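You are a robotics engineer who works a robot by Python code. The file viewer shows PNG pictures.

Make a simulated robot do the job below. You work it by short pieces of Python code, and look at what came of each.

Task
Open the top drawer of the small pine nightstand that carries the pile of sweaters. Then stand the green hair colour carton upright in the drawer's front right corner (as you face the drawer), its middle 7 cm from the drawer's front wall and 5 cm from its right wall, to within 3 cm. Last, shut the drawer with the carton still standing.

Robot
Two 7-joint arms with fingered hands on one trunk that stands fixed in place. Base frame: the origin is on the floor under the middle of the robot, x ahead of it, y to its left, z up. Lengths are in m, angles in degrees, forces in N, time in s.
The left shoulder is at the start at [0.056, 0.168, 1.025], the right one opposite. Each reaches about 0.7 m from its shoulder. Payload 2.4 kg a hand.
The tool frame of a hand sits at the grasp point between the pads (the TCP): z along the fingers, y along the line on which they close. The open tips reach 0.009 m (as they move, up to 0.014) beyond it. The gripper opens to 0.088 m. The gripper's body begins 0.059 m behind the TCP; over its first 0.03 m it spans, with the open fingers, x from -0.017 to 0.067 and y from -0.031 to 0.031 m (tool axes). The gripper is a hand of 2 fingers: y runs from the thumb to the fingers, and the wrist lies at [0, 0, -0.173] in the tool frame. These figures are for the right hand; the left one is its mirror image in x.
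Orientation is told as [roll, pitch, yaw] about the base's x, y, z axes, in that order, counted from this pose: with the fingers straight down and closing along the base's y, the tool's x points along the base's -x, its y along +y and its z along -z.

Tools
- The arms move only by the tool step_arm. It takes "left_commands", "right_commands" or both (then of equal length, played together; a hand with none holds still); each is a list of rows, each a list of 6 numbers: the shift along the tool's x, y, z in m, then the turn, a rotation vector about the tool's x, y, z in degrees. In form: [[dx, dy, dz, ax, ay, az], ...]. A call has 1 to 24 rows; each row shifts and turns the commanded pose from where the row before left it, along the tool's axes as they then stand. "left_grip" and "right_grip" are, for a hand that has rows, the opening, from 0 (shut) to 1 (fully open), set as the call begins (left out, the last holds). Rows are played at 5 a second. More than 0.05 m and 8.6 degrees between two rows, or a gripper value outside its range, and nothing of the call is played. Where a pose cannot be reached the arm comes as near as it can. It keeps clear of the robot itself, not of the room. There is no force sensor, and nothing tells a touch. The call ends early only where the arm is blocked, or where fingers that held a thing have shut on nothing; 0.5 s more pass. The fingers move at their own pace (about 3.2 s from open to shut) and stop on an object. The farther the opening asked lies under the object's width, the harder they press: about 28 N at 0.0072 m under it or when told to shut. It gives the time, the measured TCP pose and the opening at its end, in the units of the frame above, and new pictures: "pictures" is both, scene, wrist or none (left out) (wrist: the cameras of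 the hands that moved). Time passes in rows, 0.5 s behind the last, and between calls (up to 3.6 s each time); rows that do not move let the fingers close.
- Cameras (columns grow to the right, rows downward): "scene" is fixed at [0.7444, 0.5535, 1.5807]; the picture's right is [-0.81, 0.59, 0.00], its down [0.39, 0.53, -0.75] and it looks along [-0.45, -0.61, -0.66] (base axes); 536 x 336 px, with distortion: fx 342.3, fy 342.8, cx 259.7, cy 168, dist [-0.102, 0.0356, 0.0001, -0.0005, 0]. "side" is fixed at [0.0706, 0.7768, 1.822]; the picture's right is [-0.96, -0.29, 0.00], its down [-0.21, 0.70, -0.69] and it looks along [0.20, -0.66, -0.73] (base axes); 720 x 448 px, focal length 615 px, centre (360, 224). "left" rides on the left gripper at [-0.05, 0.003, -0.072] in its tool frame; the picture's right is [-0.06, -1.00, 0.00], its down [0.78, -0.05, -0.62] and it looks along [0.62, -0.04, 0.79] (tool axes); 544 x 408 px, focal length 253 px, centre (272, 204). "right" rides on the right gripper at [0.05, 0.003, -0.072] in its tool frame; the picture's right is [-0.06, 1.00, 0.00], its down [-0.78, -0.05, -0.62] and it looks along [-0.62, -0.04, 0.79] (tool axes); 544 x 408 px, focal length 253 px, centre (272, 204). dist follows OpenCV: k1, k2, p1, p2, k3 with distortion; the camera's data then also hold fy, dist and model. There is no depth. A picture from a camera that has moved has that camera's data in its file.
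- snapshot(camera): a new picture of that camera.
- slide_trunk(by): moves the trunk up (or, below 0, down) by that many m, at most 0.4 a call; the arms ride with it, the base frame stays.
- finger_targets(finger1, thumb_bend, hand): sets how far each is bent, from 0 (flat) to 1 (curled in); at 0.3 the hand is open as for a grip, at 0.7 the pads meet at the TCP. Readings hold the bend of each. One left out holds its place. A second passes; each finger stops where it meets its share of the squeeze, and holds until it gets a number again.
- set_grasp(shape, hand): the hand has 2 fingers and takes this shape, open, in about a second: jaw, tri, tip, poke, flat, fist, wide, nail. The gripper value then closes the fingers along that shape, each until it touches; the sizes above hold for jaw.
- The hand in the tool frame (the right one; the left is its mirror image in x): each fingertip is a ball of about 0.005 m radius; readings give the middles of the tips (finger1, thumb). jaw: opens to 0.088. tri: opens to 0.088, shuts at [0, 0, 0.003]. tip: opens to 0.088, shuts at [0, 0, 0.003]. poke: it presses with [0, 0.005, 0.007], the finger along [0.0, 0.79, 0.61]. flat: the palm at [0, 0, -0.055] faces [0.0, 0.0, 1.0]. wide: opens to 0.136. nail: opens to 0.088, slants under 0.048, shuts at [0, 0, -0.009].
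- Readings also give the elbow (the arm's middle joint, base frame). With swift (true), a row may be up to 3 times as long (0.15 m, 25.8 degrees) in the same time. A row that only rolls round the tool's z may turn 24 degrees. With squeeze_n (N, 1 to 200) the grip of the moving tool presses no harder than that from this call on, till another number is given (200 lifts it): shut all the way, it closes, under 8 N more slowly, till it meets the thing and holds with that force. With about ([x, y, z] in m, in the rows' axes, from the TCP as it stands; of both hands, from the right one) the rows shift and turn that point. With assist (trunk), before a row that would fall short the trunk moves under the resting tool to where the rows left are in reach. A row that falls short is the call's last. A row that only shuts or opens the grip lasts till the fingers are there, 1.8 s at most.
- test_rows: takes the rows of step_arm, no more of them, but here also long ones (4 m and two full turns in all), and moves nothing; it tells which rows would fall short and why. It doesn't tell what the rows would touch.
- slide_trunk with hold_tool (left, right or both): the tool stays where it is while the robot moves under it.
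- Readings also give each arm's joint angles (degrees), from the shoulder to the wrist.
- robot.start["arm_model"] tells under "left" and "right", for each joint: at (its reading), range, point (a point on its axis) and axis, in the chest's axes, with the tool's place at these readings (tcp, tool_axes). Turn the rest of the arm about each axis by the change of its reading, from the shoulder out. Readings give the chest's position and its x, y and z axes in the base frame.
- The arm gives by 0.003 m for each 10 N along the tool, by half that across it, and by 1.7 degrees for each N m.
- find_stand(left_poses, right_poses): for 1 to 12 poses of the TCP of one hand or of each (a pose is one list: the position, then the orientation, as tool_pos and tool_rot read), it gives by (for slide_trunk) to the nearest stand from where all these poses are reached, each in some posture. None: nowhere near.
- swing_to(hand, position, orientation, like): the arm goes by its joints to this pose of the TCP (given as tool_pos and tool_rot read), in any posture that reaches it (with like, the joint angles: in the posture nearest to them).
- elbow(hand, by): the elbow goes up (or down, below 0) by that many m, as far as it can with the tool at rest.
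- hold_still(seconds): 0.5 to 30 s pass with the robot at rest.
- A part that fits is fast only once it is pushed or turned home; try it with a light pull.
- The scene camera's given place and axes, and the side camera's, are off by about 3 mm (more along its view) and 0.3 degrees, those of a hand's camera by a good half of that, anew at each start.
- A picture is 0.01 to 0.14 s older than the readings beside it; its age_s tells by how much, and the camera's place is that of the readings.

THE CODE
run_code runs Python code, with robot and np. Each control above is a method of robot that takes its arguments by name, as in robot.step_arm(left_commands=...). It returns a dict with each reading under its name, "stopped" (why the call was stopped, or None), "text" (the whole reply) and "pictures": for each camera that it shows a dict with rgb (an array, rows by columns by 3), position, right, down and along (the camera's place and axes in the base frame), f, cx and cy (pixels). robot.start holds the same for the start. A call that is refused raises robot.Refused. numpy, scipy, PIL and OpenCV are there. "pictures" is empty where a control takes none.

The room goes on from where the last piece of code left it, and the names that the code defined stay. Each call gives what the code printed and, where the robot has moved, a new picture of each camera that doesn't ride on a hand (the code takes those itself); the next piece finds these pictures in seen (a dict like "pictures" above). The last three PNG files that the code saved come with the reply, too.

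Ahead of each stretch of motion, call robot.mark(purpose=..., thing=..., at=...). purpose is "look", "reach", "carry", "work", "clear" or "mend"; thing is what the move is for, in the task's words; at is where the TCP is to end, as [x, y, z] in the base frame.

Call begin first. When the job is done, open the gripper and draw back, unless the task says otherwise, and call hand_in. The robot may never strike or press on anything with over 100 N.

Request:
begin()

```text
The code runs in /workdir/runs/start0.
clock: 0.0
left_tool_pos: [0.4143, 0.0935, 1.1881]
left_tool_rot: [-0.1, 0.0, 0.0]
left_opening: 0.0882
left_shape: jaw
left_bend: [0.3, 0.3]
left_fingertips: [[0.0004, 0.0495, 0.0032], [0.0, -0.0501, 0.0029]]
left_joint angles: [153.3, 12.4, -119.0, 49.6, -40.4, 115.0, -55.6]
left_elbow: [0.2206, 0.2012, 1.2392]
right_tool_pos: [0.3458, -0.2161, 1.0985]
right_tool_rot: [0.0, 0.0, 0.0]
right_opening: 0.0879
right_shape: jaw
right_bend: [0.3, 0.3]
right_fingertips: [[-0.0003, 0.0487, 0.0035], [0.0003, -0.0482, 0.0027]]
right_joint angles: [143.6, 53.5, -96.1, 98.4, 122.8, -115.3, -39.1]
right_elbow: [0.1833, -0.3688, 1.1525]
trunk travel left (down, up): [-0.257, 0.593]
chest position: [0.0395, -0.0002, 1.0273]
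chest axes: [[0.9893, 0.0003, -0.146], [-0.0002, 1.0, 0.0008], [0.146, -0.0008, 0.9893]]
at 0 s; pictures: scene, side
```

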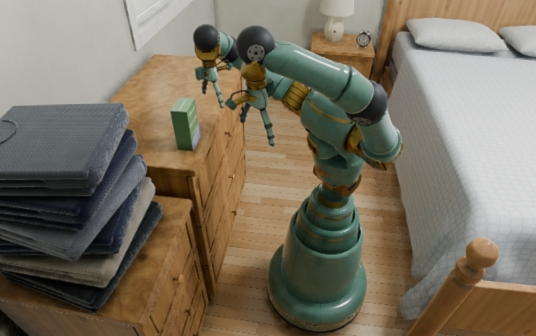

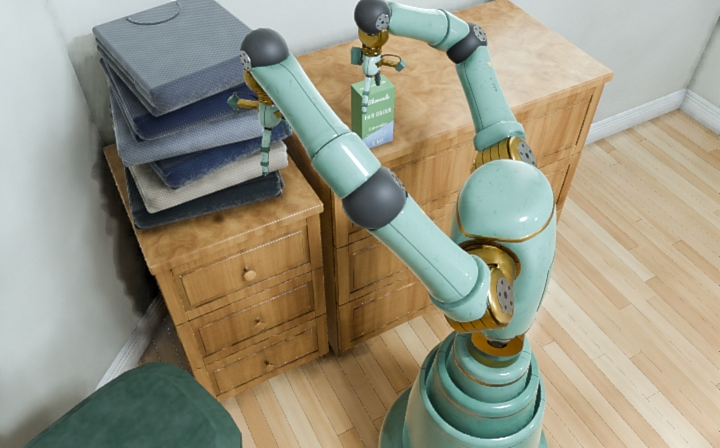

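```python
import numpy as np, cv2
from PIL import Image
print(robot.start.keys())
print(robot.start['arm_model'])
P=robot.start['pictures']
for k,v in P.items():
    print(k,{a:(b if a!='rgb' else b.shape) for a,b in v.items()})
L0=robot.snapshot(camera='left'); R0=robot.snapshot(camera='right')
print(L0['text'])
print(L0['pictures'].keys())
def save(pic,name,box=None,s=2):
    im=Image.fromarray(pic['rgb'] if isinstance(pic,dict) else pic)
    if box: im=im.crop(box)
    im=im.resize((int(im.width*s),int(im.height*s)),Image.LANCZOS); im.save(name)
save(P['side'],'side.png',s=2)
save(L0['pictures']['left'],'l.png'); save(R0['pictures']['right'],'r.png')
```

```text
dict_keys(['stopped', 'text', 'clock', 'left_tool_pos', 'left_tool_rot', 'left_opening', 'left_shape', 'left_bend', 'left_fingertips', 'left_joint angles', 'left_elbow', 'right_tool_pos', 'right_tool_rot', 'right_opening', 'right_shape', 'right_bend', 'right_fingertips', 'right_joint angles', 'right_elbow', 'trunk travel left (down, up)', 'chest position', 'chest axes', 'pictures', 'arm_model'])
{'left': {'at': [153.33, 12.42, -119.01, 49.61, -40.42, 115.04, -55.62], 'range': [[-66.0, 170.0], [-23.0, 147.0], [-147.0, 147.0], [2.0, 144.0], [-164.0, 164.0], [-115.0, 115.0], [-172.0, 172.0]], 'point': [[0.0163, 0.1046, -0.0001], [0.0163, 0.1687, -0.0001], [0.0516, 0.1862, 0.0708], [0.1482, 0.2035, 0.2349], [0.2021, 0.1825, 0.2964], [0.317, 0.0958, 0.3865], [0.3252, 0.0957, 0.3321]], 'axis': [[-0.0001, -1.0, 0.0008], [-0.8952, 0.0005, 0.4457], [-0.4353, -0.2157, -0.8741], [0.7364, 0.4731, -0.4835], [-0.6765, 0.5108, -0.5305], [0.5581, 0.8256, 0.0833], [-0.1491, 0.001, 0.9888]], 'slides': [False, False, False, False, False, False, False], 'tcp': [0.3428, 0.0956, 0.2153], 'tool_axes': [[-0.9888, -0.0005, -0.1491],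 [-0.0004, 1.0, -0.0011], [0.1491, -0.001, -0.9888]]}, 'right': {'at': [143.63, 53.55, -96.11, 98.42, 122.78, -115.27, -39.11], 'range': [[-66.0, 170.0], [-23.0, 147.0], [-147.0, 147.0], [2.0, 144.0], [-164.0, 164.0], [-115.0, 115.0], [-172.0, 172.0]], 'point': [[0.0163, -0.1029, 0.0001], [0.0162, -0.167, 0.0001], [0.0447, -0.2322, 0.0391], [0.1263, -0.3681, 0.146], [0.1781, -0.3315, 0.2018], [0.2631, -0.2122, 0.2877], [0.2712, -0.2123, 0.2333]], 'axis': [[-0.0001, -1.0, 0.0008], [0.8073, -0.0006, -0.5901], [0.3505, -0.804, 0.4803], [-0.7522, 0.0639, 0.6558], [0.5006, 0.7025, 0.5058], [0.7675, -0.6305, 0.1161], [0.1484, -0.0014, -0.9889]], 'slides': [False, False, False, False, False, False, False], 'tcp': [0.2888, -0.2125, 0.1165], 'tool_axes': [[-0.9889, -0.0004, -0.1484], [-0.0002, 1.0, -0.0014], [0.1484, -0.0014, -0.9889]]}}
scene {'position': array([0.7444, 0.5535, 1.5807]), 'right': array([-0.8055,  0.5926,  0.    ]), 'down': array([ 0.39  ,  0.5302, -0.7529]), 'along': array([-0.4461, -0.6064, -0.6582]), 'f': 342.3, 'cx': 259.7, 'cy': 168.0, 'fy': 342.8, 'dist': array([-1.02e-01,  3.56e-02,  1.00e-04, -5.00e-04,  0.00e+00]), 'model': 'radial', 'age_s': 0.08, 'rgb': (336, 536, 3)}
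right {'position': array([ 0.2961, -0.2116,  1.1694]), 'right': array([6.170e-02, 9.981e-01, 6.000e-04]), 'down': array([ 0.7847, -0.0488,  0.6179]), 'along': array([ 0.6168, -0.0376, -0.7863]), 'f': 253.3, 'cx': 272.0, 'cy': 204.0, 'age_s': 0.039, 'rgb': (408, 544, 3)}
left {'position': array([0.4644, 0.0978, 1.2587]), 'right': array([ 0.0631, -0.998 , -0.0011]), 'down': array([-0.7831, -0.0502,  0.6199]), 'along': array([-0.6187, -0.0382, -0.7847]), 'f': 253.3, 'cx': 272.0, 'cy': 204.0, 'age_s': 0.025, 'rgb': (408, 544, 3)}
side {'position': array([0.0706, 0.7768, 1.822 ]), 'right': array([-0.9571, -0.2898,  0.    ]), 'down': array([-0.2108,  0.6962, -0.6862]), 'along': array([ 0.1989, -0.6568, -0.7274]), 'f': 615.4, 'cx': 360.0, 'cy': 224.0, 'age_s': 0.052, 'rgb': (448, 720, 3)}
taken
dict_keys(['left'])
at 0 s; pictures: side.png, l.png, r.png
```

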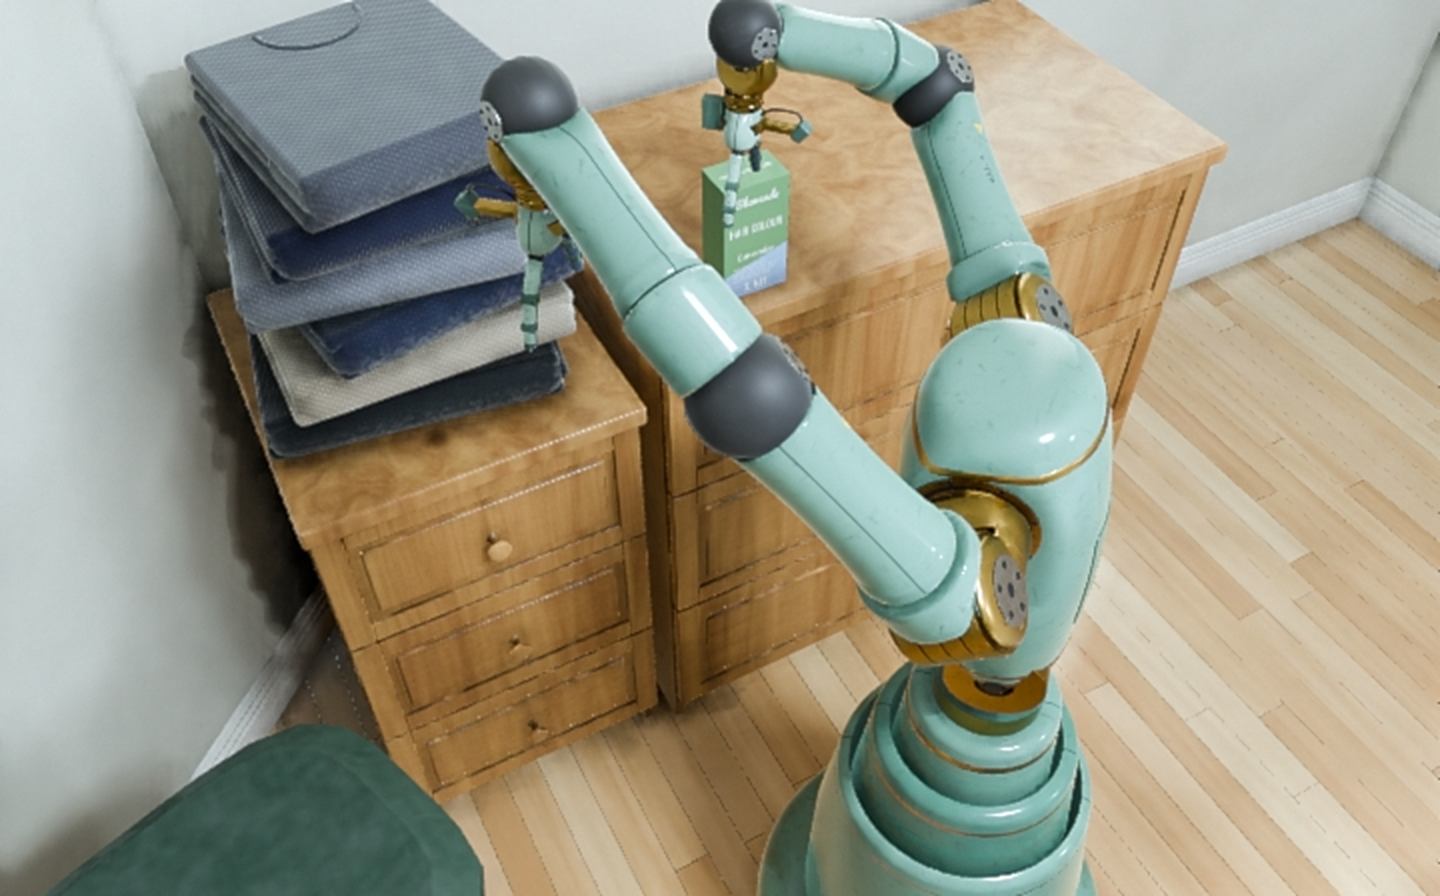

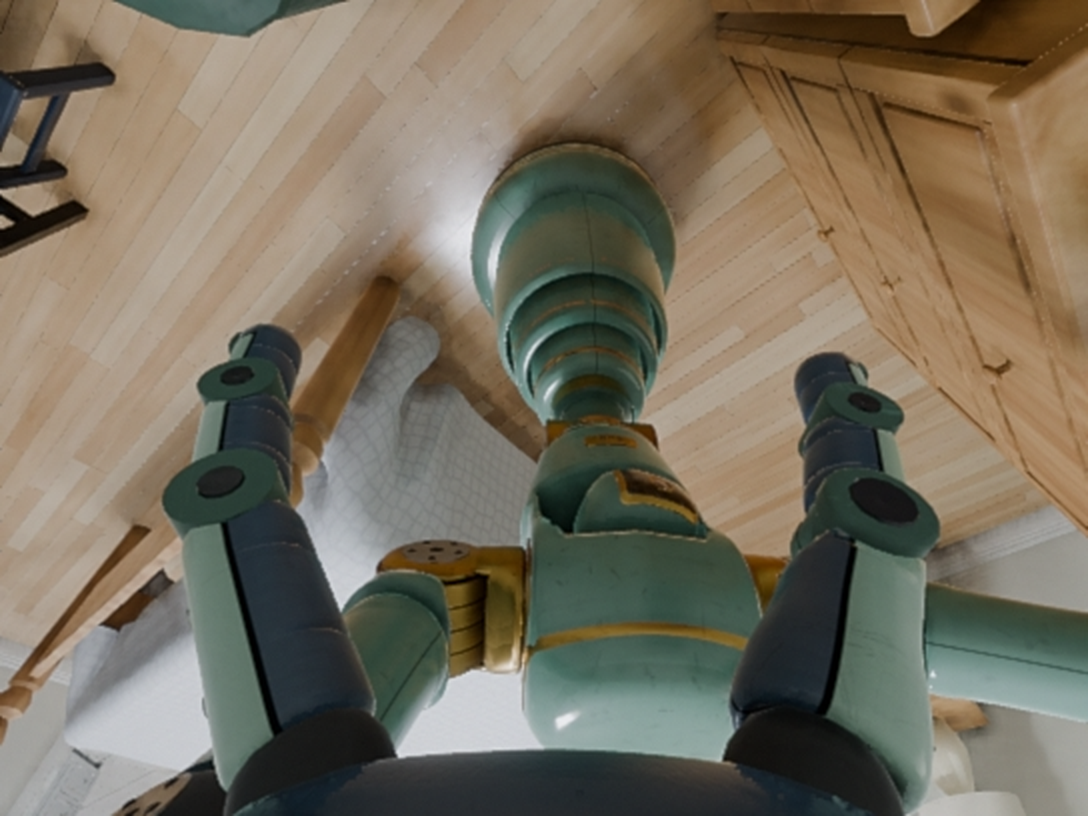

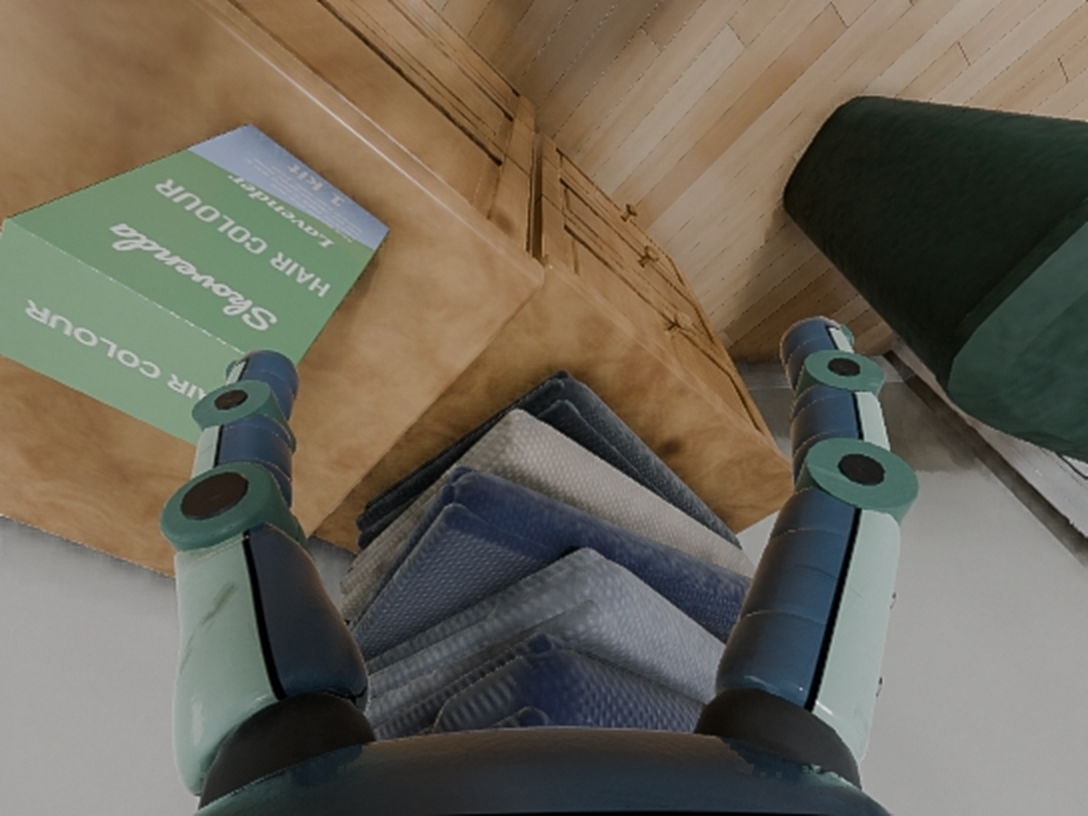

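```python
from PIL import ImageDraw
from scipy.spatial.transform import Rotation as Rot
def ray(c,u,v):
    fy=c.get('fy',c['f'])
    if 'dist' in c:
        K=np.array([[c['f'],0,c['cx']],[0,fy,c['cy']],[0,0,1]])
        x,y=cv2.undistortPoints(np.array([[[u,v]]],float),K,np.array(c['dist']))[0,0]
    else:
        x=(u-c['cx'])/c['f']; y=(v-c['cy'])/fy
    d=np.array(c['right'])*x+np.array(c['down'])*y+np.array(c['along'])
    return np.array(c['position']),d/np.linalg.norm(d)
def proj(c,p):
    q=np.array(p)-c['position']
    x=q@c['right']/(q@c['along']); y=q@c['down']/(q@c['along'])
    if 'dist' in c:
        k1,k2,p1,p2,k3=c['dist']; r=x*x+y*y; s=1+k1*r+k2*r*r+k3*r**3
        x,y=x*s+2*p1*x*y+p2*(r+2*x*x), y*s+p1*(r+2*y*y)+2*p2*x*y
    return np.array([c['cx']+c['f']*x,c['cy']+c.get('fy',c['f'])*y])
def tri(obs):
    A=np.zeros((3,3));b=np.zeros(3)
    for c,u,v in obs:
        o,d=ray(c,u,v);M=np.eye(3)-np.outer(d,d);A+=M;b+=M@o
    p=np.linalg.solve(A,b)
    return p,[np.round(proj(c,p)-[u,v],1) for c,u,v in obs]
def onz(c,u,v,z):
    o,d=ray(c,u,v); return o+d*(z-o[2])/d[2]
def zoom(pic,name,box,s=6,step=10,pts=None):
    im=Image.fromarray(pic['rgb']).crop(box); im=im.resize((im.width*s,im.height*s),Image.BICUBIC)
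    d=ImageDraw.Draw(im)
    for x in range((box[0]//step+1)*step,box[2],step):
        d.line([((x-box[0])*s,0),((x-box[0])*s,8)],fill='red'); d.text(((x-box[0])*s-8,9),str(x),fill='red')
    for y in range((box[1]//step+1)*step,box[3],step):
        d.line([(0,(y-box[1])*s),(8,(y-box[1])*s)],fill='red'); d.text((10,(y-box[1])*s-5),str(y),fill='red')
    for x in range((box[0]//step+1)*step,box[2],step):
        for y in range((box[1]//step+1)*step,box[3],step):
            d.point([((x-box[0])*s+i,(y-box[1])*s+j) for i,j in [(0,0),(1,0),(0,1),(-1,0),(0,-1)]],fill='red')
    if pts is not None:
        for p in pts:
            u,v=proj(pic,p); X,Y=(u-box[0])*s,(v-box[1])*s
            d.ellipse([X-3,Y-3,X+3,Y+3],outline='cyan')
    im.save(name)
zoom(P['side'],'a.png',(130,180,350,410),s=5)
zoom(P['scene'],'b.png',(110,170,260,336),s=7)
zoom(P['right'],'c.png',(230,30,420,280),s=5)
```

```text
at 0 s; pictures: a.png, b.png, c.png
```

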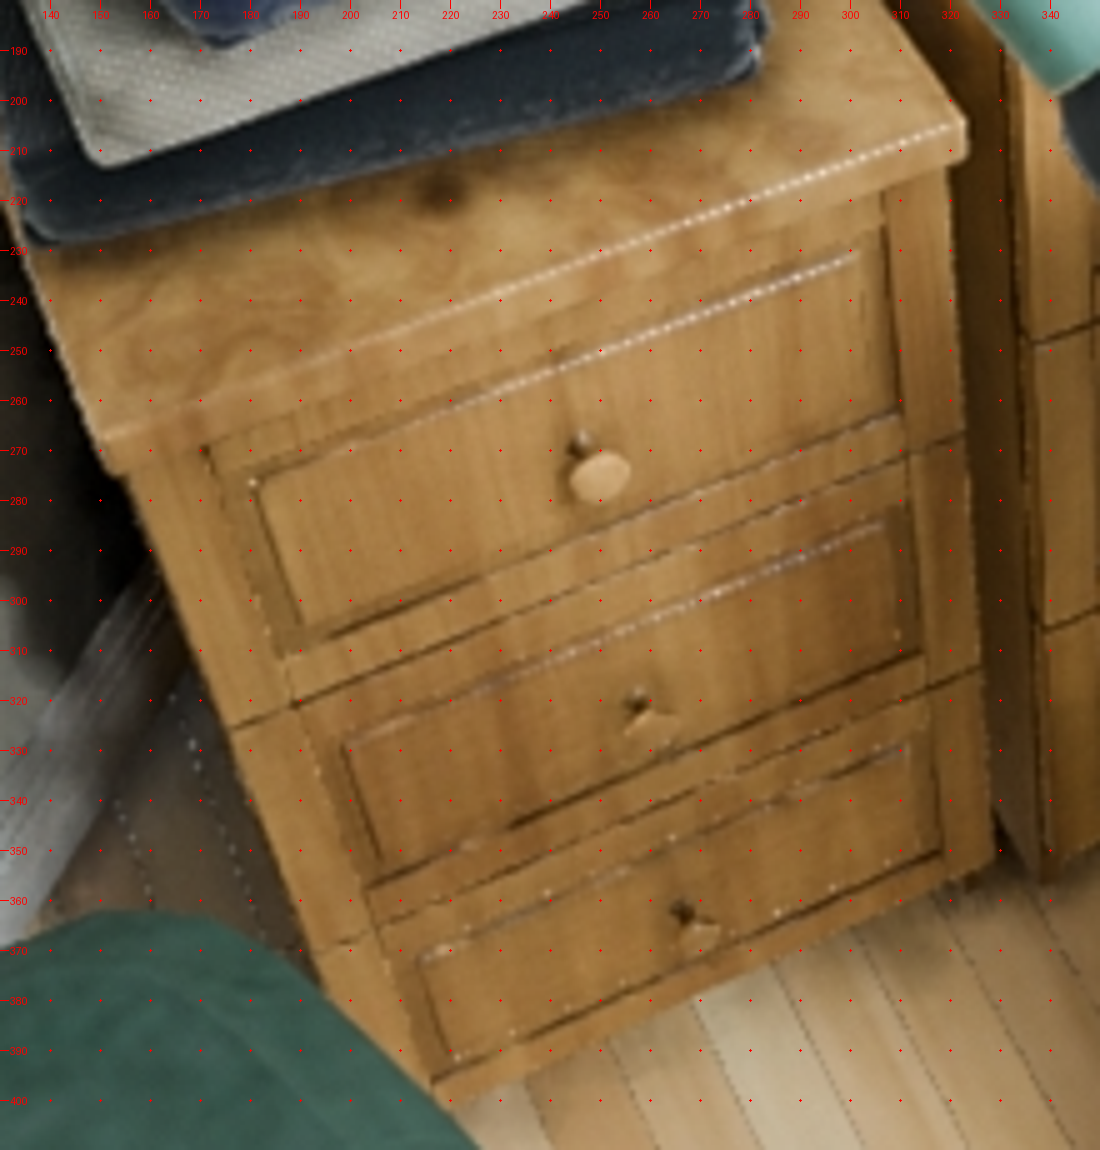

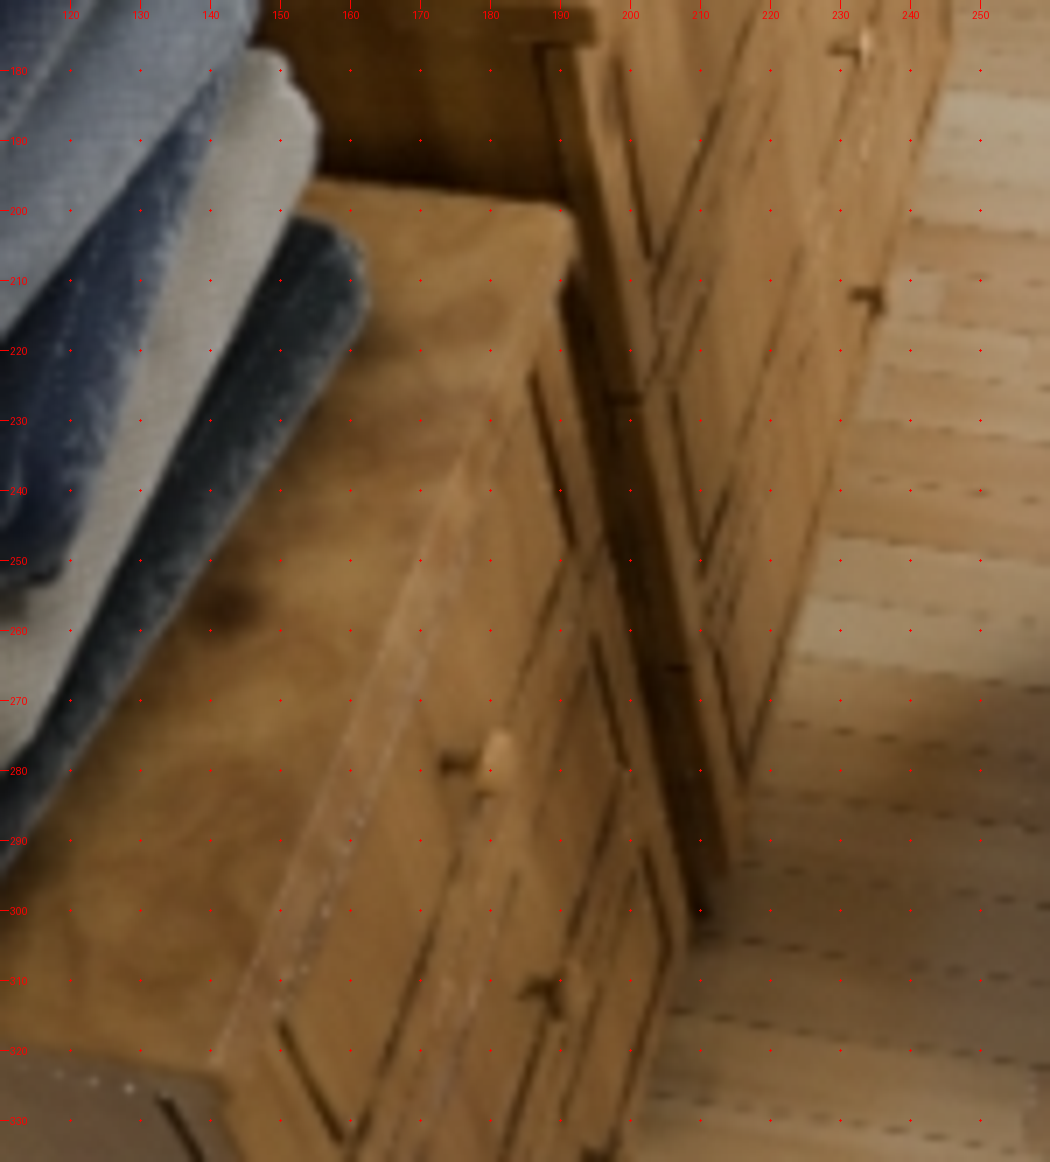

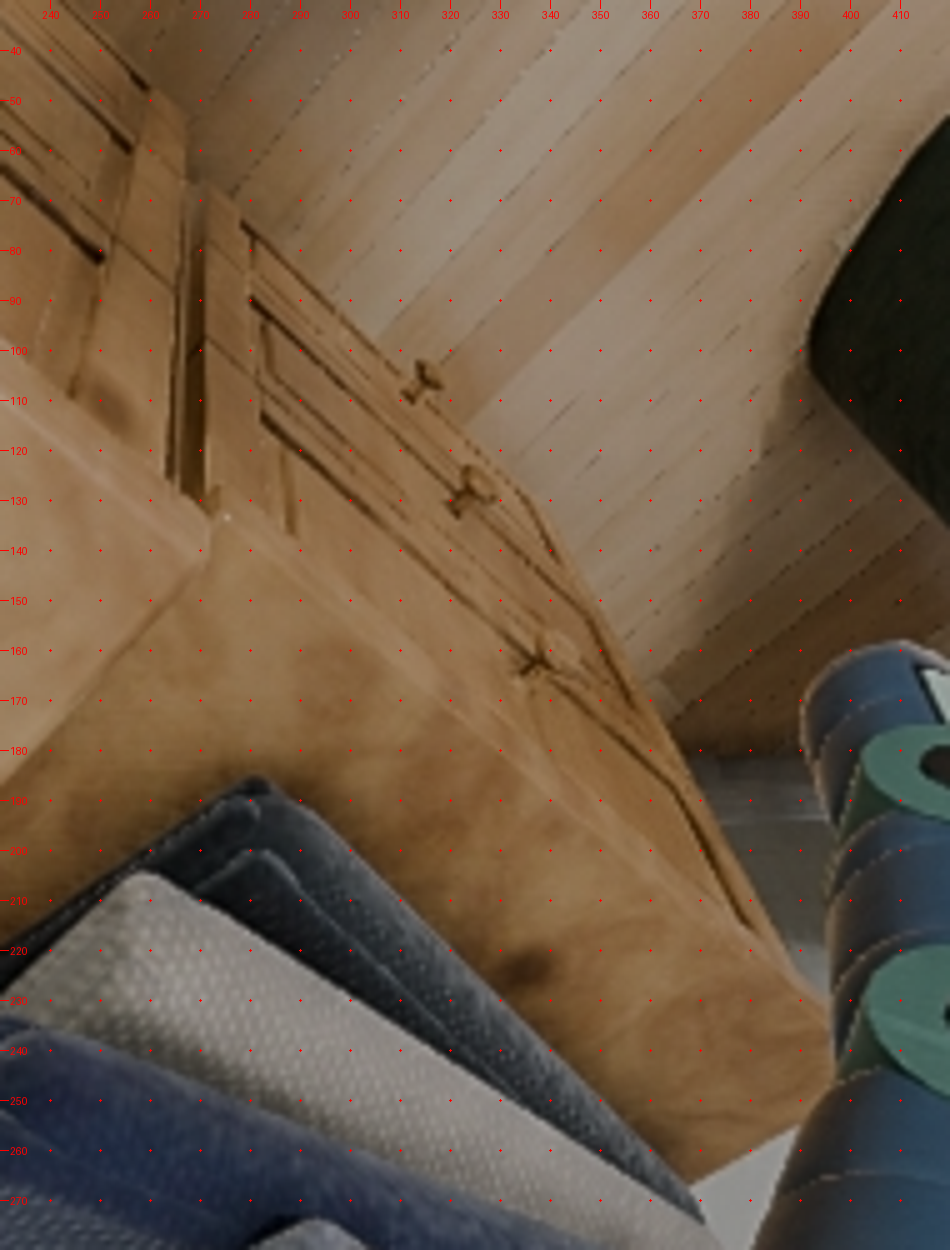

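```python
S,C,Rr,Ll=P['side'],P['scene'],P['right'],P['left']
np.set_printoptions(precision=4,suppress=True)
print('knob',tri([(S,250,275),(C,181,279),(Rr,341,160.5)]))
print('knob base',tri([(S,246,268),(C,173,279),(Rr,334.5,165)]))
print('knob2',tri([(S,260,325),(C,191,311),(Rr,326,126.5)]))
print('top FR',tri([(S,322.5,204),(C,191,200),(Rr,275,132.5)]))
print('top FL',tri([(S,151,268),(C,141,323)]))
print('knot',tri([(S,218.5,218.5),(C,143,257),(Rr,335,223.5)]))
print('drawer1 bottom R',tri([(S,323,266.5),(Rr,271,97.5)]))
zoom(S,'a.png',(330,60,420,170),s=10)
zoom(C,'b.png',(150,80,230,180),s=10)
zoom(Rr,'c.png',(0,40,220,240),s=5)
```

```text
knob (array([ 0.6077, -0.0595,  0.616 ]), [array([1., 2.]), array([-1.2, -1. ]), array([0.6, 0.8])])
knob base (array([ 0.6254, -0.0755,  0.6139]), [array([1.2, 3.1]), array([-0.4, -1.4]), array([-0.3,  2.5])])
knob2 (array([ 0.6074, -0.059 ,  0.3972]), [array([1.2, 1.8]), array([-1.2, -0.9]), array([0.6, 0.8])])
top FR (array([ 0.466 , -0.2157,  0.7586]), [array([0.4, 1.8]), array([-1. , -1.1]), array([0.6, 0.3])])
top FL (array([0.7633, 0.0878, 0.7641]), [array([-0.7,  1.3]), array([-0.5, -1.3])])
knot (array([ 0.6848, -0.0957,  0.759 ]), [array([1.1, 2.4]), array([-1.1, -1. ]), array([0.3, 1.3])])
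drawer1 bottom R (array([ 0.4787, -0.2248,  0.5093]), [array([0.6, 0.2]), array([0.1, 0.7])])
at 0 s; pictures: a.png, b.png, c.png
```

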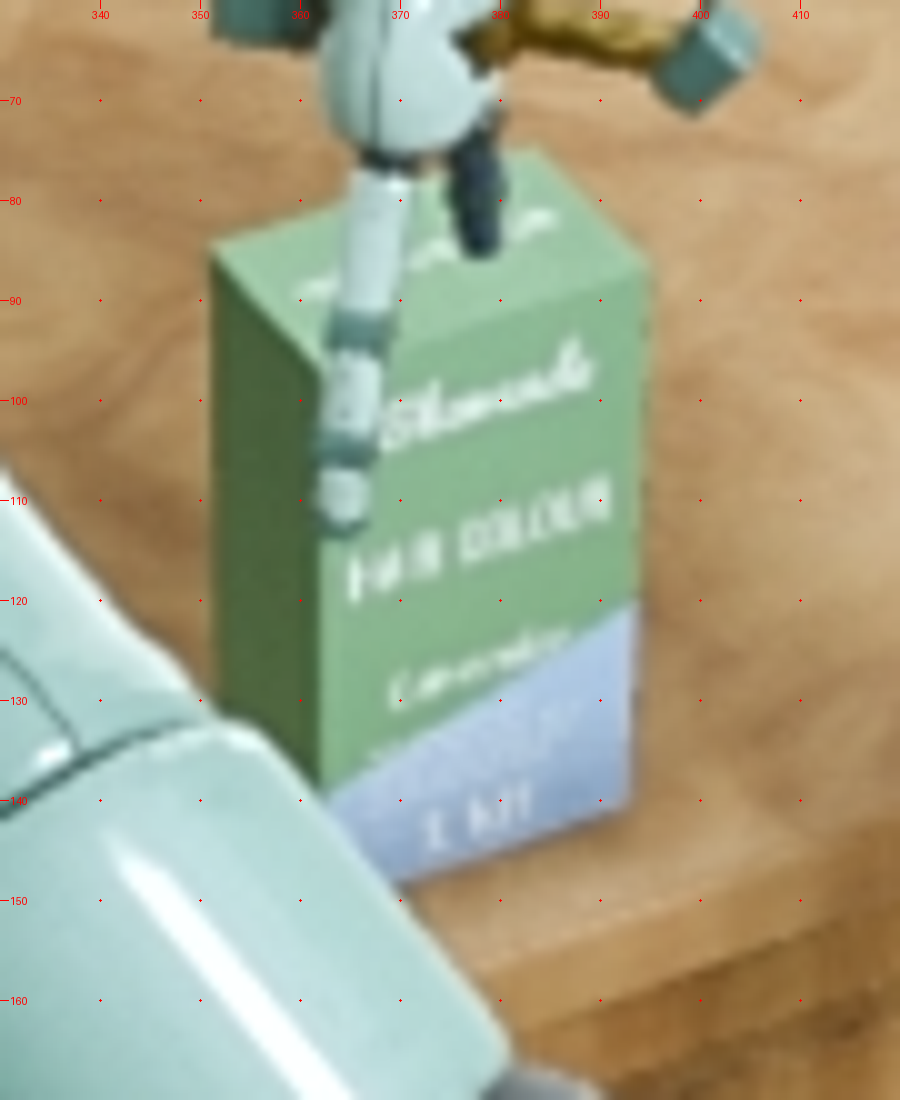

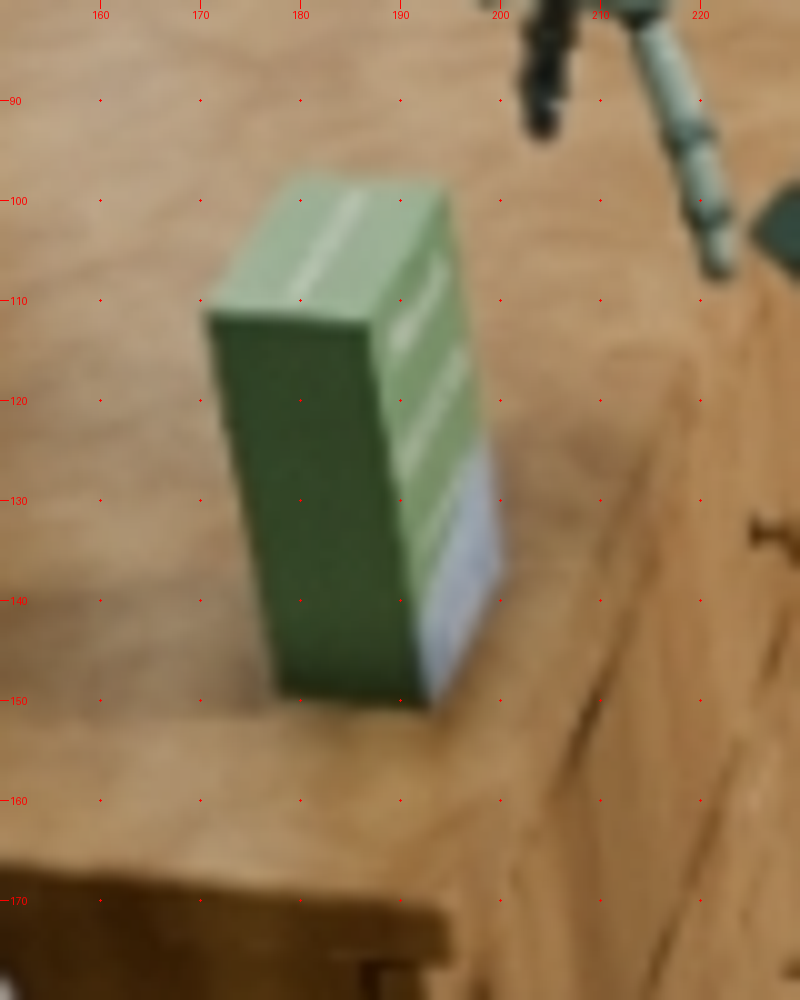

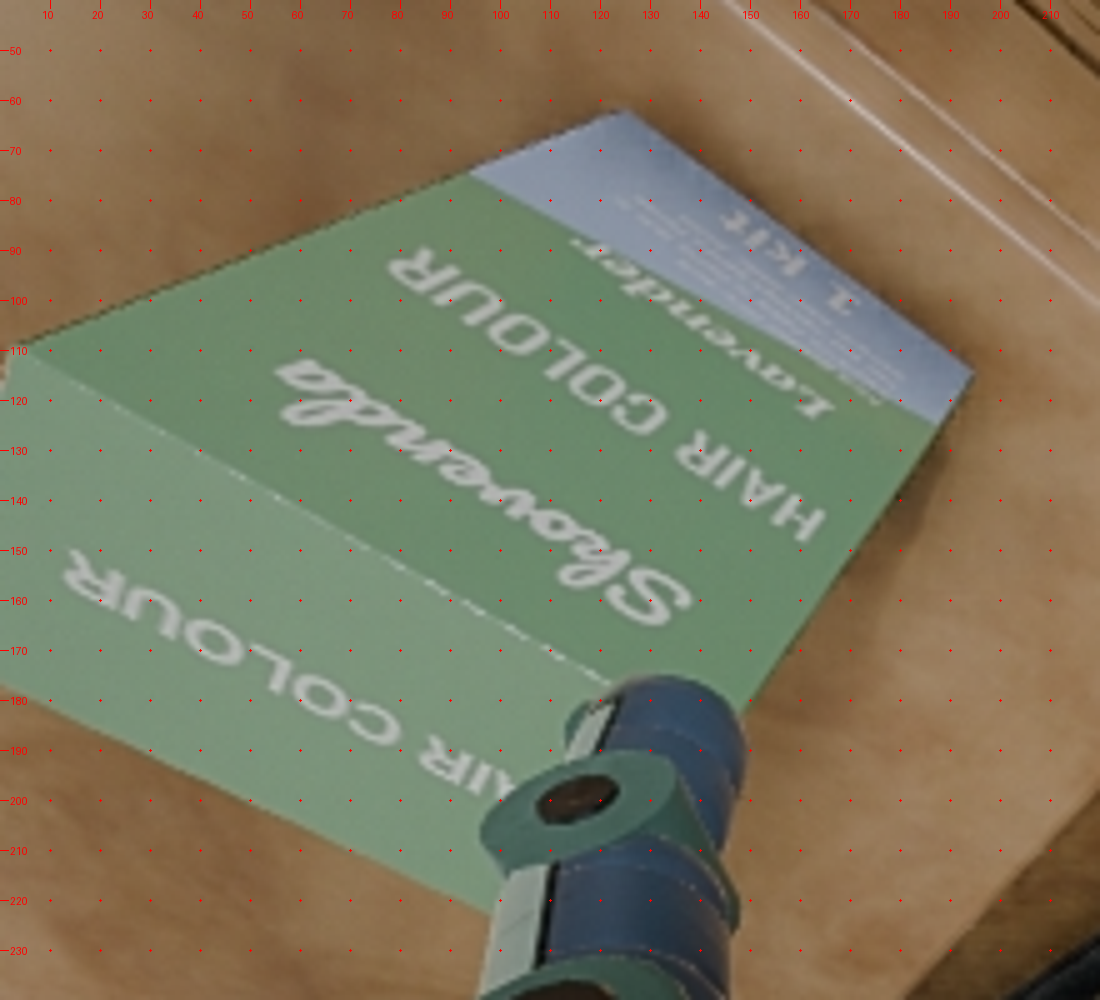

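```python
from scipy.optimize import least_squares
print('top FR',tri([(S,395.3,86.3),(C,194.5,98.3),(Rr,2.5,109.5)]))
print('bot FR',tri([(S,393,140.2),(C,200.5,136.5),(Rr,124.7,61.3)]))
print('bot FL',tri([(C,193.2,151),(Rr,195,114.7)]))
print('top BL',tri([(S,350.7,84.6),(C,170.5,111)]))
print('top BR',tri([(S,383.5,74.8),(C,179,97.3)]))
obs=[(S,(1,1,1),395.3,86.3),(C,(1,1,1),194.5,98.3),(Rr,(1,1,1),2.5,109.5),(S,(1,1,0),393,140.2),(C,(1,1,0),200.5,136.5),(Rr,(1,1,0),124.7,61.3),
(C,(-1,1,0),193.2,151),(Rr,(-1,1,0),195,114.7),(S,(-1,-1,1),350.7,84.6),(C,(-1,-1,1),170.5,111),(S,(1,-1,1),383.5,74.8),(C,(1,-1,1),179,97.3),(C,(-1,1,1),187,112),(C,(-1,-1,0),177.7,149.7)]
def corner(x,k):
    a=np.radians(x[3]); l=np.array([np.cos(a),np.sin(a),0]); n=np.array([-np.sin(a),np.cos(a),0])
    return np.array(x[:3])-l*k[0]*x[4]/2+n*k[1]*x[5]/2+np.array([0,0,k[2]*x[6]])
def res(x):
    off={id(S):x[7:9],id(C):x[9:11],id(Rr):x[11:13]}
    return np.r_[np.concatenate([proj(c,corner(x,k))-[u,v]-off[id(c)] for c,k,u,v in obs]), (x[7:13]-np.array([1,2,-1.1,-1,.5,.8]))*.5]
f=least_squares(res,[.4,-.33,.9,50,.085,.05,.15,0,0,0,0,0,0]); print(f.x,np.round(f.fun,1))
cart=f.x
print('dresser corner',tri([(C,194.5,171),(Rr,272,141),(Ll,494,48)]))
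```

```text
top FR (array([ 0.3335, -0.3653,  1.0261]), [array([0. , 2.1]), array([-0.4, -1. ]), array([-1.1,  2.1])])
bot FR (array([ 0.3323, -0.3644,  0.8739]), [array([0.1, 1.7]), array([-0.8, -1.1]), array([1., 0.])])
bot FL (array([ 0.3911, -0.3074,  0.8682]), [array([-0.5, -0.2]), array([ 0.8, -1.2])])
top BL (array([ 0.431 , -0.3404,  1.0277]), [array([-0.1,  2.1]), array([-0.7, -1.3])])
top BR (array([ 0.3716, -0.4026,  1.0264]), [array([-0.1,  1.7]), array([-0.6, -1.1])])
[ 0.3828 -0.3569  0.8693 45.1583  0.0843  0.0542  0.1534  0.0877  2.4232
 -1.1413 -0.4288  0.5653  0.9797] [ 0.   0.4  0.4  0.1 -0.1 -0.1 -0.3 -0.2 -0.3  0.1  0.   0.1 -0.   0.2
  0.1 -0.   0.3  0.1 -0.3 -0.2 -0.2 -0.1  0.1  0.  -0.1 -0.   0.2  0.
 -0.5  0.2 -0.   0.3  0.   0.1]
dresser corner (array([ 0.4347, -0.2165,  0.8571]), [array([-0.1,  2. ]), array([ 2.7, -1.2]), array([6.9, 2.1])])
at 0 s; pictures: none, as the robot has not moved
```

```python
a=np.radians(45.3); U=np.array([np.cos(a),np.sin(a),0]); N=np.array([-np.sin(a),np.cos(a),0]); Z=np.array([0,0,1.])
def W(u,n,z): return U*u+N*n+Z*z
def F(p): p=np.array(p); return np.array([p@U,p@N,p[2]])
knob=np.array([0.6077,-0.0595,0.616]); print(F(knob))
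def pose(p,r): return [float(x) for x in p]+[float(x) for x in r]
for pit in (-90,-75,-60,-45):
    lp=[pose(knob,[0,pit,-45]),pose(knob+.22*N,[0,pit,-45])]
    rp=[pose([.383,-.357,1.0],[0,0,45]),pose([.383,-.357,1.05],[0,0,45]),pose(W(.26,-.36,.66),[0,0,45]),pose(W(.26,-.36,.9),[0,0,45])]
    print(pit,robot.find_stand(left_poses=lp)['text'])
    print(pit,robot.find_stand(left_poses=lp,right_poses=rp)['text'])
print(robot.find_stand(right_poses=rp)['text'])
# sweater corners
for nm,o in dict(bottomFR=[(S,282,194),(C,162,212),(Rr,281,185)],beige=[(S,287,148),(C,150,178),(Rr,258,205)]).items():
    p,e=tri(o);print(nm,F(p),e)
zoom(S,'a.png',(80,0,330,240),s=4,step=20)
zoom(C,'b.png',(0,80,200,336),s=4,step=20)
```

```text
[ 0.3852 -0.4738  0.616 ]
-90 by: -0.2
-90 by: None
-75 by: -0.2
-75 by: None
-60 by: -0.2
-60 by: -0.1
-45 by: -0.2
-45 by: None
by: 0.0
bottomFR [ 0.2499 -0.5526  0.7686] [array([0.6, 1.6]), array([-0.4, -0.6]), array([-0. ,  1.3])]
beige [ 0.2093 -0.5772  0.8695] [array([3.3, 5.2]), array([2.5, 0.6]), array([-4.8, 13. ])]
at 0 s; pictures: scene, side, a.png, b.png
```

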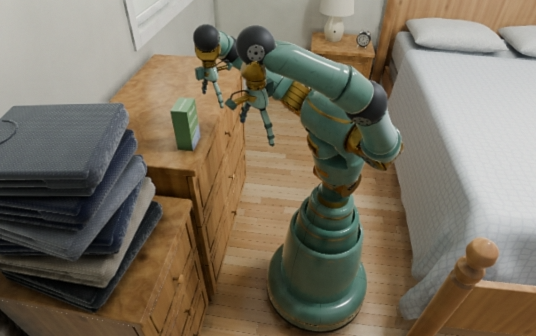

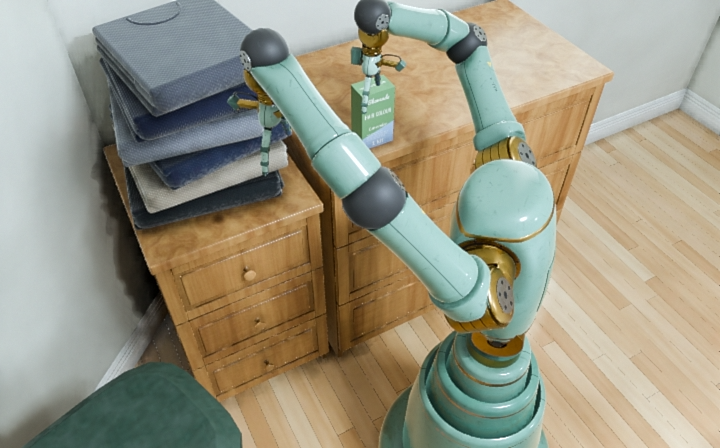

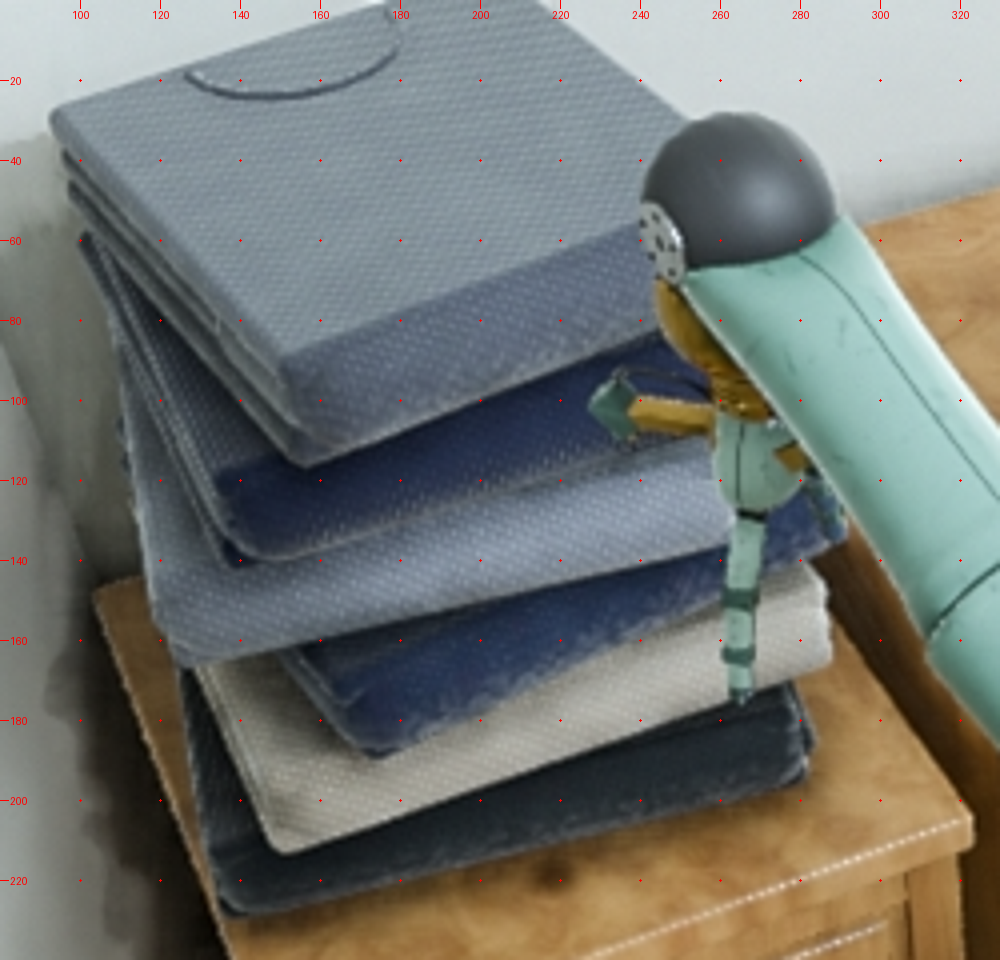

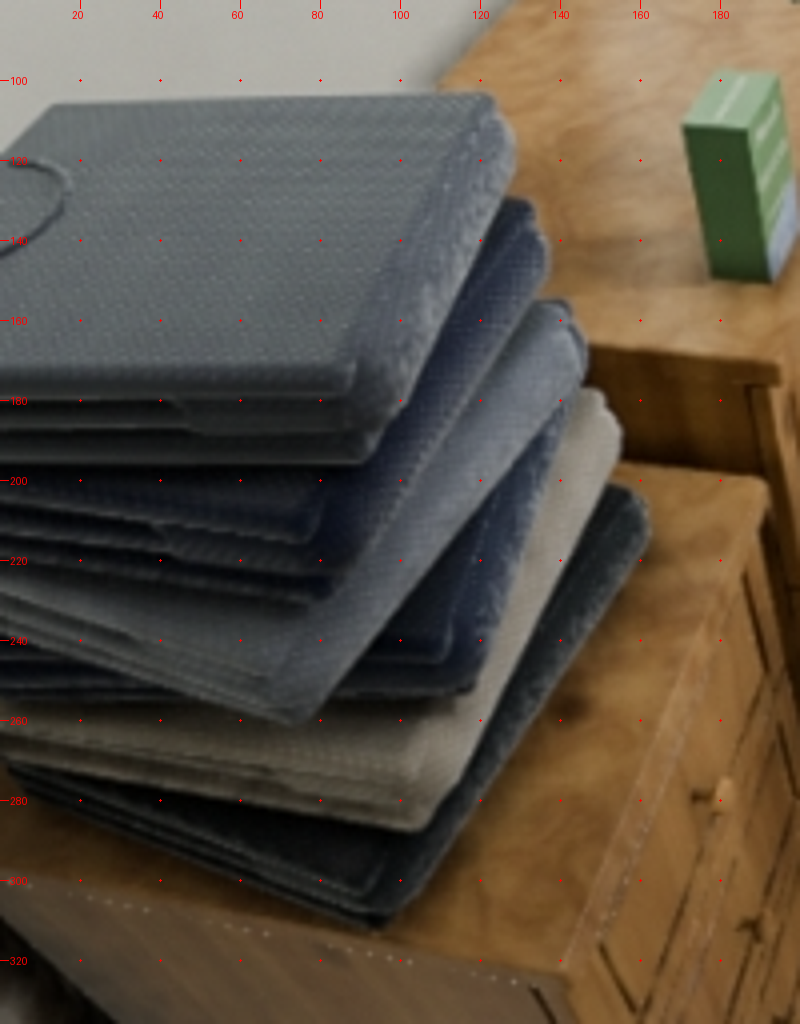

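```python
AM=robot.start['arm_model']
R0m=np.diag([-1.,1,-1])
def RM(r): return Rot.from_euler('xyz',r,degrees=True).as_matrix()@R0m
def RPY(M): return Rot.from_matrix(M@R0m.T).as_euler('xyz',degrees=True)
def rod(ax,t):
    K=np.array([[0,-ax[2],ax[1]],[ax[2],0,-ax[0]],[-ax[1],ax[0],0]]); return np.eye(3)+np.sin(t)*K+(1-np.cos(t))*K@K
def fk(h,q,cp,ca):
    m=AM[h]; R=np.eye(3); t=np.zeros(3); pts=[]
    for i in range(7):
        p=np.array(m['point'][i]); ax=np.array(m['axis'][i]); ax=ax/np.linalg.norm(ax)
        pts.append(R@p+t)
        Ri=rod(ax,np.radians(q[i]-m['at'][i])); t=R@(p-Ri@p)+t; R=R@Ri
    Cm=np.array(ca).T
    return Cm@(R@np.array(m['tcp'])+t)+cp, Cm@R@np.array(m['tool_axes']).T, [Cm@p+cp for p in pts]
st=robot.start; cp0=np.array(st['chest position']); ca0=st['chest axes']
for h in('left','right'):
    p,M,pts=fk(h,st[h+'_joint angles'],cp0,ca0); print(p,RPY(M),pts[3],pts[5])
def ik(h,p,M,q0,cp,ca,w=0.0002):
    rg=np.array(AM[h]['range']); q0=np.clip(q0,rg[:,0]+.01,rg[:,1]-.01)
    def r(q):
        pp,MM,_=fk(h,q,cp,ca); return np.r_[(pp-p)*10,Rot.from_matrix(MM@M.T).as_rotvec()*2,(q-q0)*w]
    f=least_squares(r,q0,bounds=(rg[:,0],rg[:,1]))
    return f.x,np.linalg.norm(f.fun[:3])/10,np.degrees(np.linalg.norm(f.fun[3:6])/2)
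for dz in (-.1,-.15,-.2,-.25):
    cp=cp0+[0,0,dz]; print('dz',dz)
    for pit in(-90,-75,-60):
        q=np.array([50,20,0,60,0,0,0.])
        for d in (0,.22):
            q,e,er=ik('left',knob+d*N,RM([0,pit,-45]),q,cp,ca0); print(' L',pit,d,q.round(),round(e,4),round(er,1))
    q=np.array(st['right_joint angles'])
    for p in ([.383,-.357,1.05],[.383,-.357,1.0],W(.26,-.36,.9),W(.26,-.36,.66)):
        q,e,er=ik('right',np.array(p),RM([0,0,45]),q,cp,ca0); print(' R',q.round(),round(e,4),round(er,1),fk('right',q,cp,ca0)[2][3])
```

```text
[0.4102 0.0951 1.1902] [-0.0447 -0.1796  0.039 ] [0.2205 0.2031 1.2381] [0.4097 0.0952 1.3633]
[ 0.3423 -0.2125  1.1002] [-0.0625 -0.0857  0.0566] [ 0.186  -0.3682  1.1531] [ 0.342  -0.2123  1.2733]
dz -0.1
 L -90 0 [ 58.  -8. -42.  12. -15.  37. 129.] 0.0123 2.1
 L -90 0.22 [ 48.   9. -42.   2. -13.  83. 127.] 0.0613 15.1
 L -75 0 [ 56. -18.  28.  25.  56. -38. -14.] 0.0 0.0
 L -75 0.22 [ 15. -18.  28.  97.  55. -76.   8.] 0.0 0.0
 L -60 0 [ 55. -18.  13.  34.  32. -40.  23.] 0.0 0.0
 L -60 0.22 [ 14. -10.  16. 103.  41. -76.  28.] 0.0 0.0
 R [ 163.   44. -139.   58.  124. -115. -133.] 0.0 0.0 [ 0.1625 -0.3417  1.1037]
 R [ 164.   51. -141.   72.  122. -108. -127.] 0.0 0.0 [ 0.1487 -0.3676  1.0831]
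 R [ 145.   18. -130.   84.  136.  -79.  -90.] 0.0 0.0 [ 0.2502 -0.2316  1.1033]
 R [ 119.   13. -143.   90.  118.  -46.  -79.] 0.0 0.0 [ 0.3137 -0.2106  0.9981]
dz -0.15
 L -90 0 [ 60.   3. -67.  35.  14.  25. 125.] 0.0 0.0
 L -90 0.22 [ 25.  47. -47.  99.  17.  14. 117.] 0.0 0.0
 L -75 0 [ 48. -17.   8.  49.  50. -41.  15.] 0.0 0.0
 L -75 0.22 [ 11.  -6.  15. 107.  58. -69.  27.] 0.0 0.0
 L -60 0 [ 52. -19.   8.  51.  25. -51.  36.] 0.0 0.0
 L -60 0.22 [ 16.  -9.  14. 111.  39. -83.  37.] 0.0 0.0
 R [ 166.   36. -147.   48.  130. -115. -140.] 0.0095 4.1 [ 0.1627 -0.3141  1.0768]
 R [ 166.   41. -147.   58.  129. -112. -135.] 0.0 0.0 [ 0.1585 -0.3345  1.0627]
 R [ 152.   13. -136.   77.  147.  -84.  -97.] 0.0 0.0 [ 0.2312 -0.2099  1.0778]
 R [ 129.   10. -147.   93.  131.  -46.  -86.] 0.0 0.0 [ 0.2977 -0.2004  0.9937]
dz -0.2
 L -90 0 [ 47. -20.  12.  53.  67. -43.   0.] 0.0 0.0
 L -90 0.22 [ 12.  -9.  18. 109.  71. -68.  21.] 0.0 0.0
 L -75 0 [ 48. -17.   3.  61.  42. -46.  31.] 0.0 0.0
 L -75 0.22 [ 14.  -4.  12. 115.  55. -73.  39.] 0.0 0.0
 L -60 0 [ 53. -20.   7.  60.  21. -59.  43.] 0.0 0.0
 L -60 0.22 [ 22. -10.  14. 118.  37. -92.  43.] 0.0 0.0
 R [ 168.   32. -147.   42.  130. -115. -142.] 0.0247 10.3 [ 0.1596 -0.2991  1.0385]
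 R [ 166.   36. -147.   48.  130. -115. -140.] 0.0095 4.1 [ 0.1628 -0.3141  1.0268]
 R [ 154.   10. -136.   66.  151.  -93. -102.] 0.0 0.0 [ 0.2242 -0.1937  1.0364]
 R [ 137.   10. -147.   94.  138.  -51.  -90.] 0.0 0.0 [ 0.2795 -0.201   0.9751]
dz -0.25
 L -90 0 [ 46. -16.   2.  64.  61. -41.  19.] 0.0 0.0
 L -90 0.22 [ 14.  -3.  13. 117.  69. -64.  36.] 0.0 0.0
 L -75 0 [ 50. -18.   2.  68.  36. -53.  40.] 0.0 0.0
 L -75 0.22 [ 20.  -5.  13. 121.  51. -81.  47.] 0.0 0.0
 L -60 0 [ 57. -22.   6.  65.  18. -66.  49.] 0.0 0.0
 L -60 0.22 [  29.  -12.   15.  122.   34. -102.   48.] 0.0 0.0
 R [ 169.   29. -147.   36.  129. -115. -145.] 0.0422 16.3 [ 0.1576 -0.2835  0.9983]
 R [ 168.   32. -147.   42.  130. -115. -142.] 0.0247 10.3 [ 0.1596 -0.2991  0.9885]
 R [ 153.    5. -136.   49.  153. -105. -106.] 0.0 0.0 [ 0.2267 -0.1711  0.9859]
 R [ 143.   12. -145.   92.  142.  -58.  -93.] 0.0 0.0 [ 0.2622 -0.2059  0.9471]
at 0 s; pictures: none, as the robot has not moved
```

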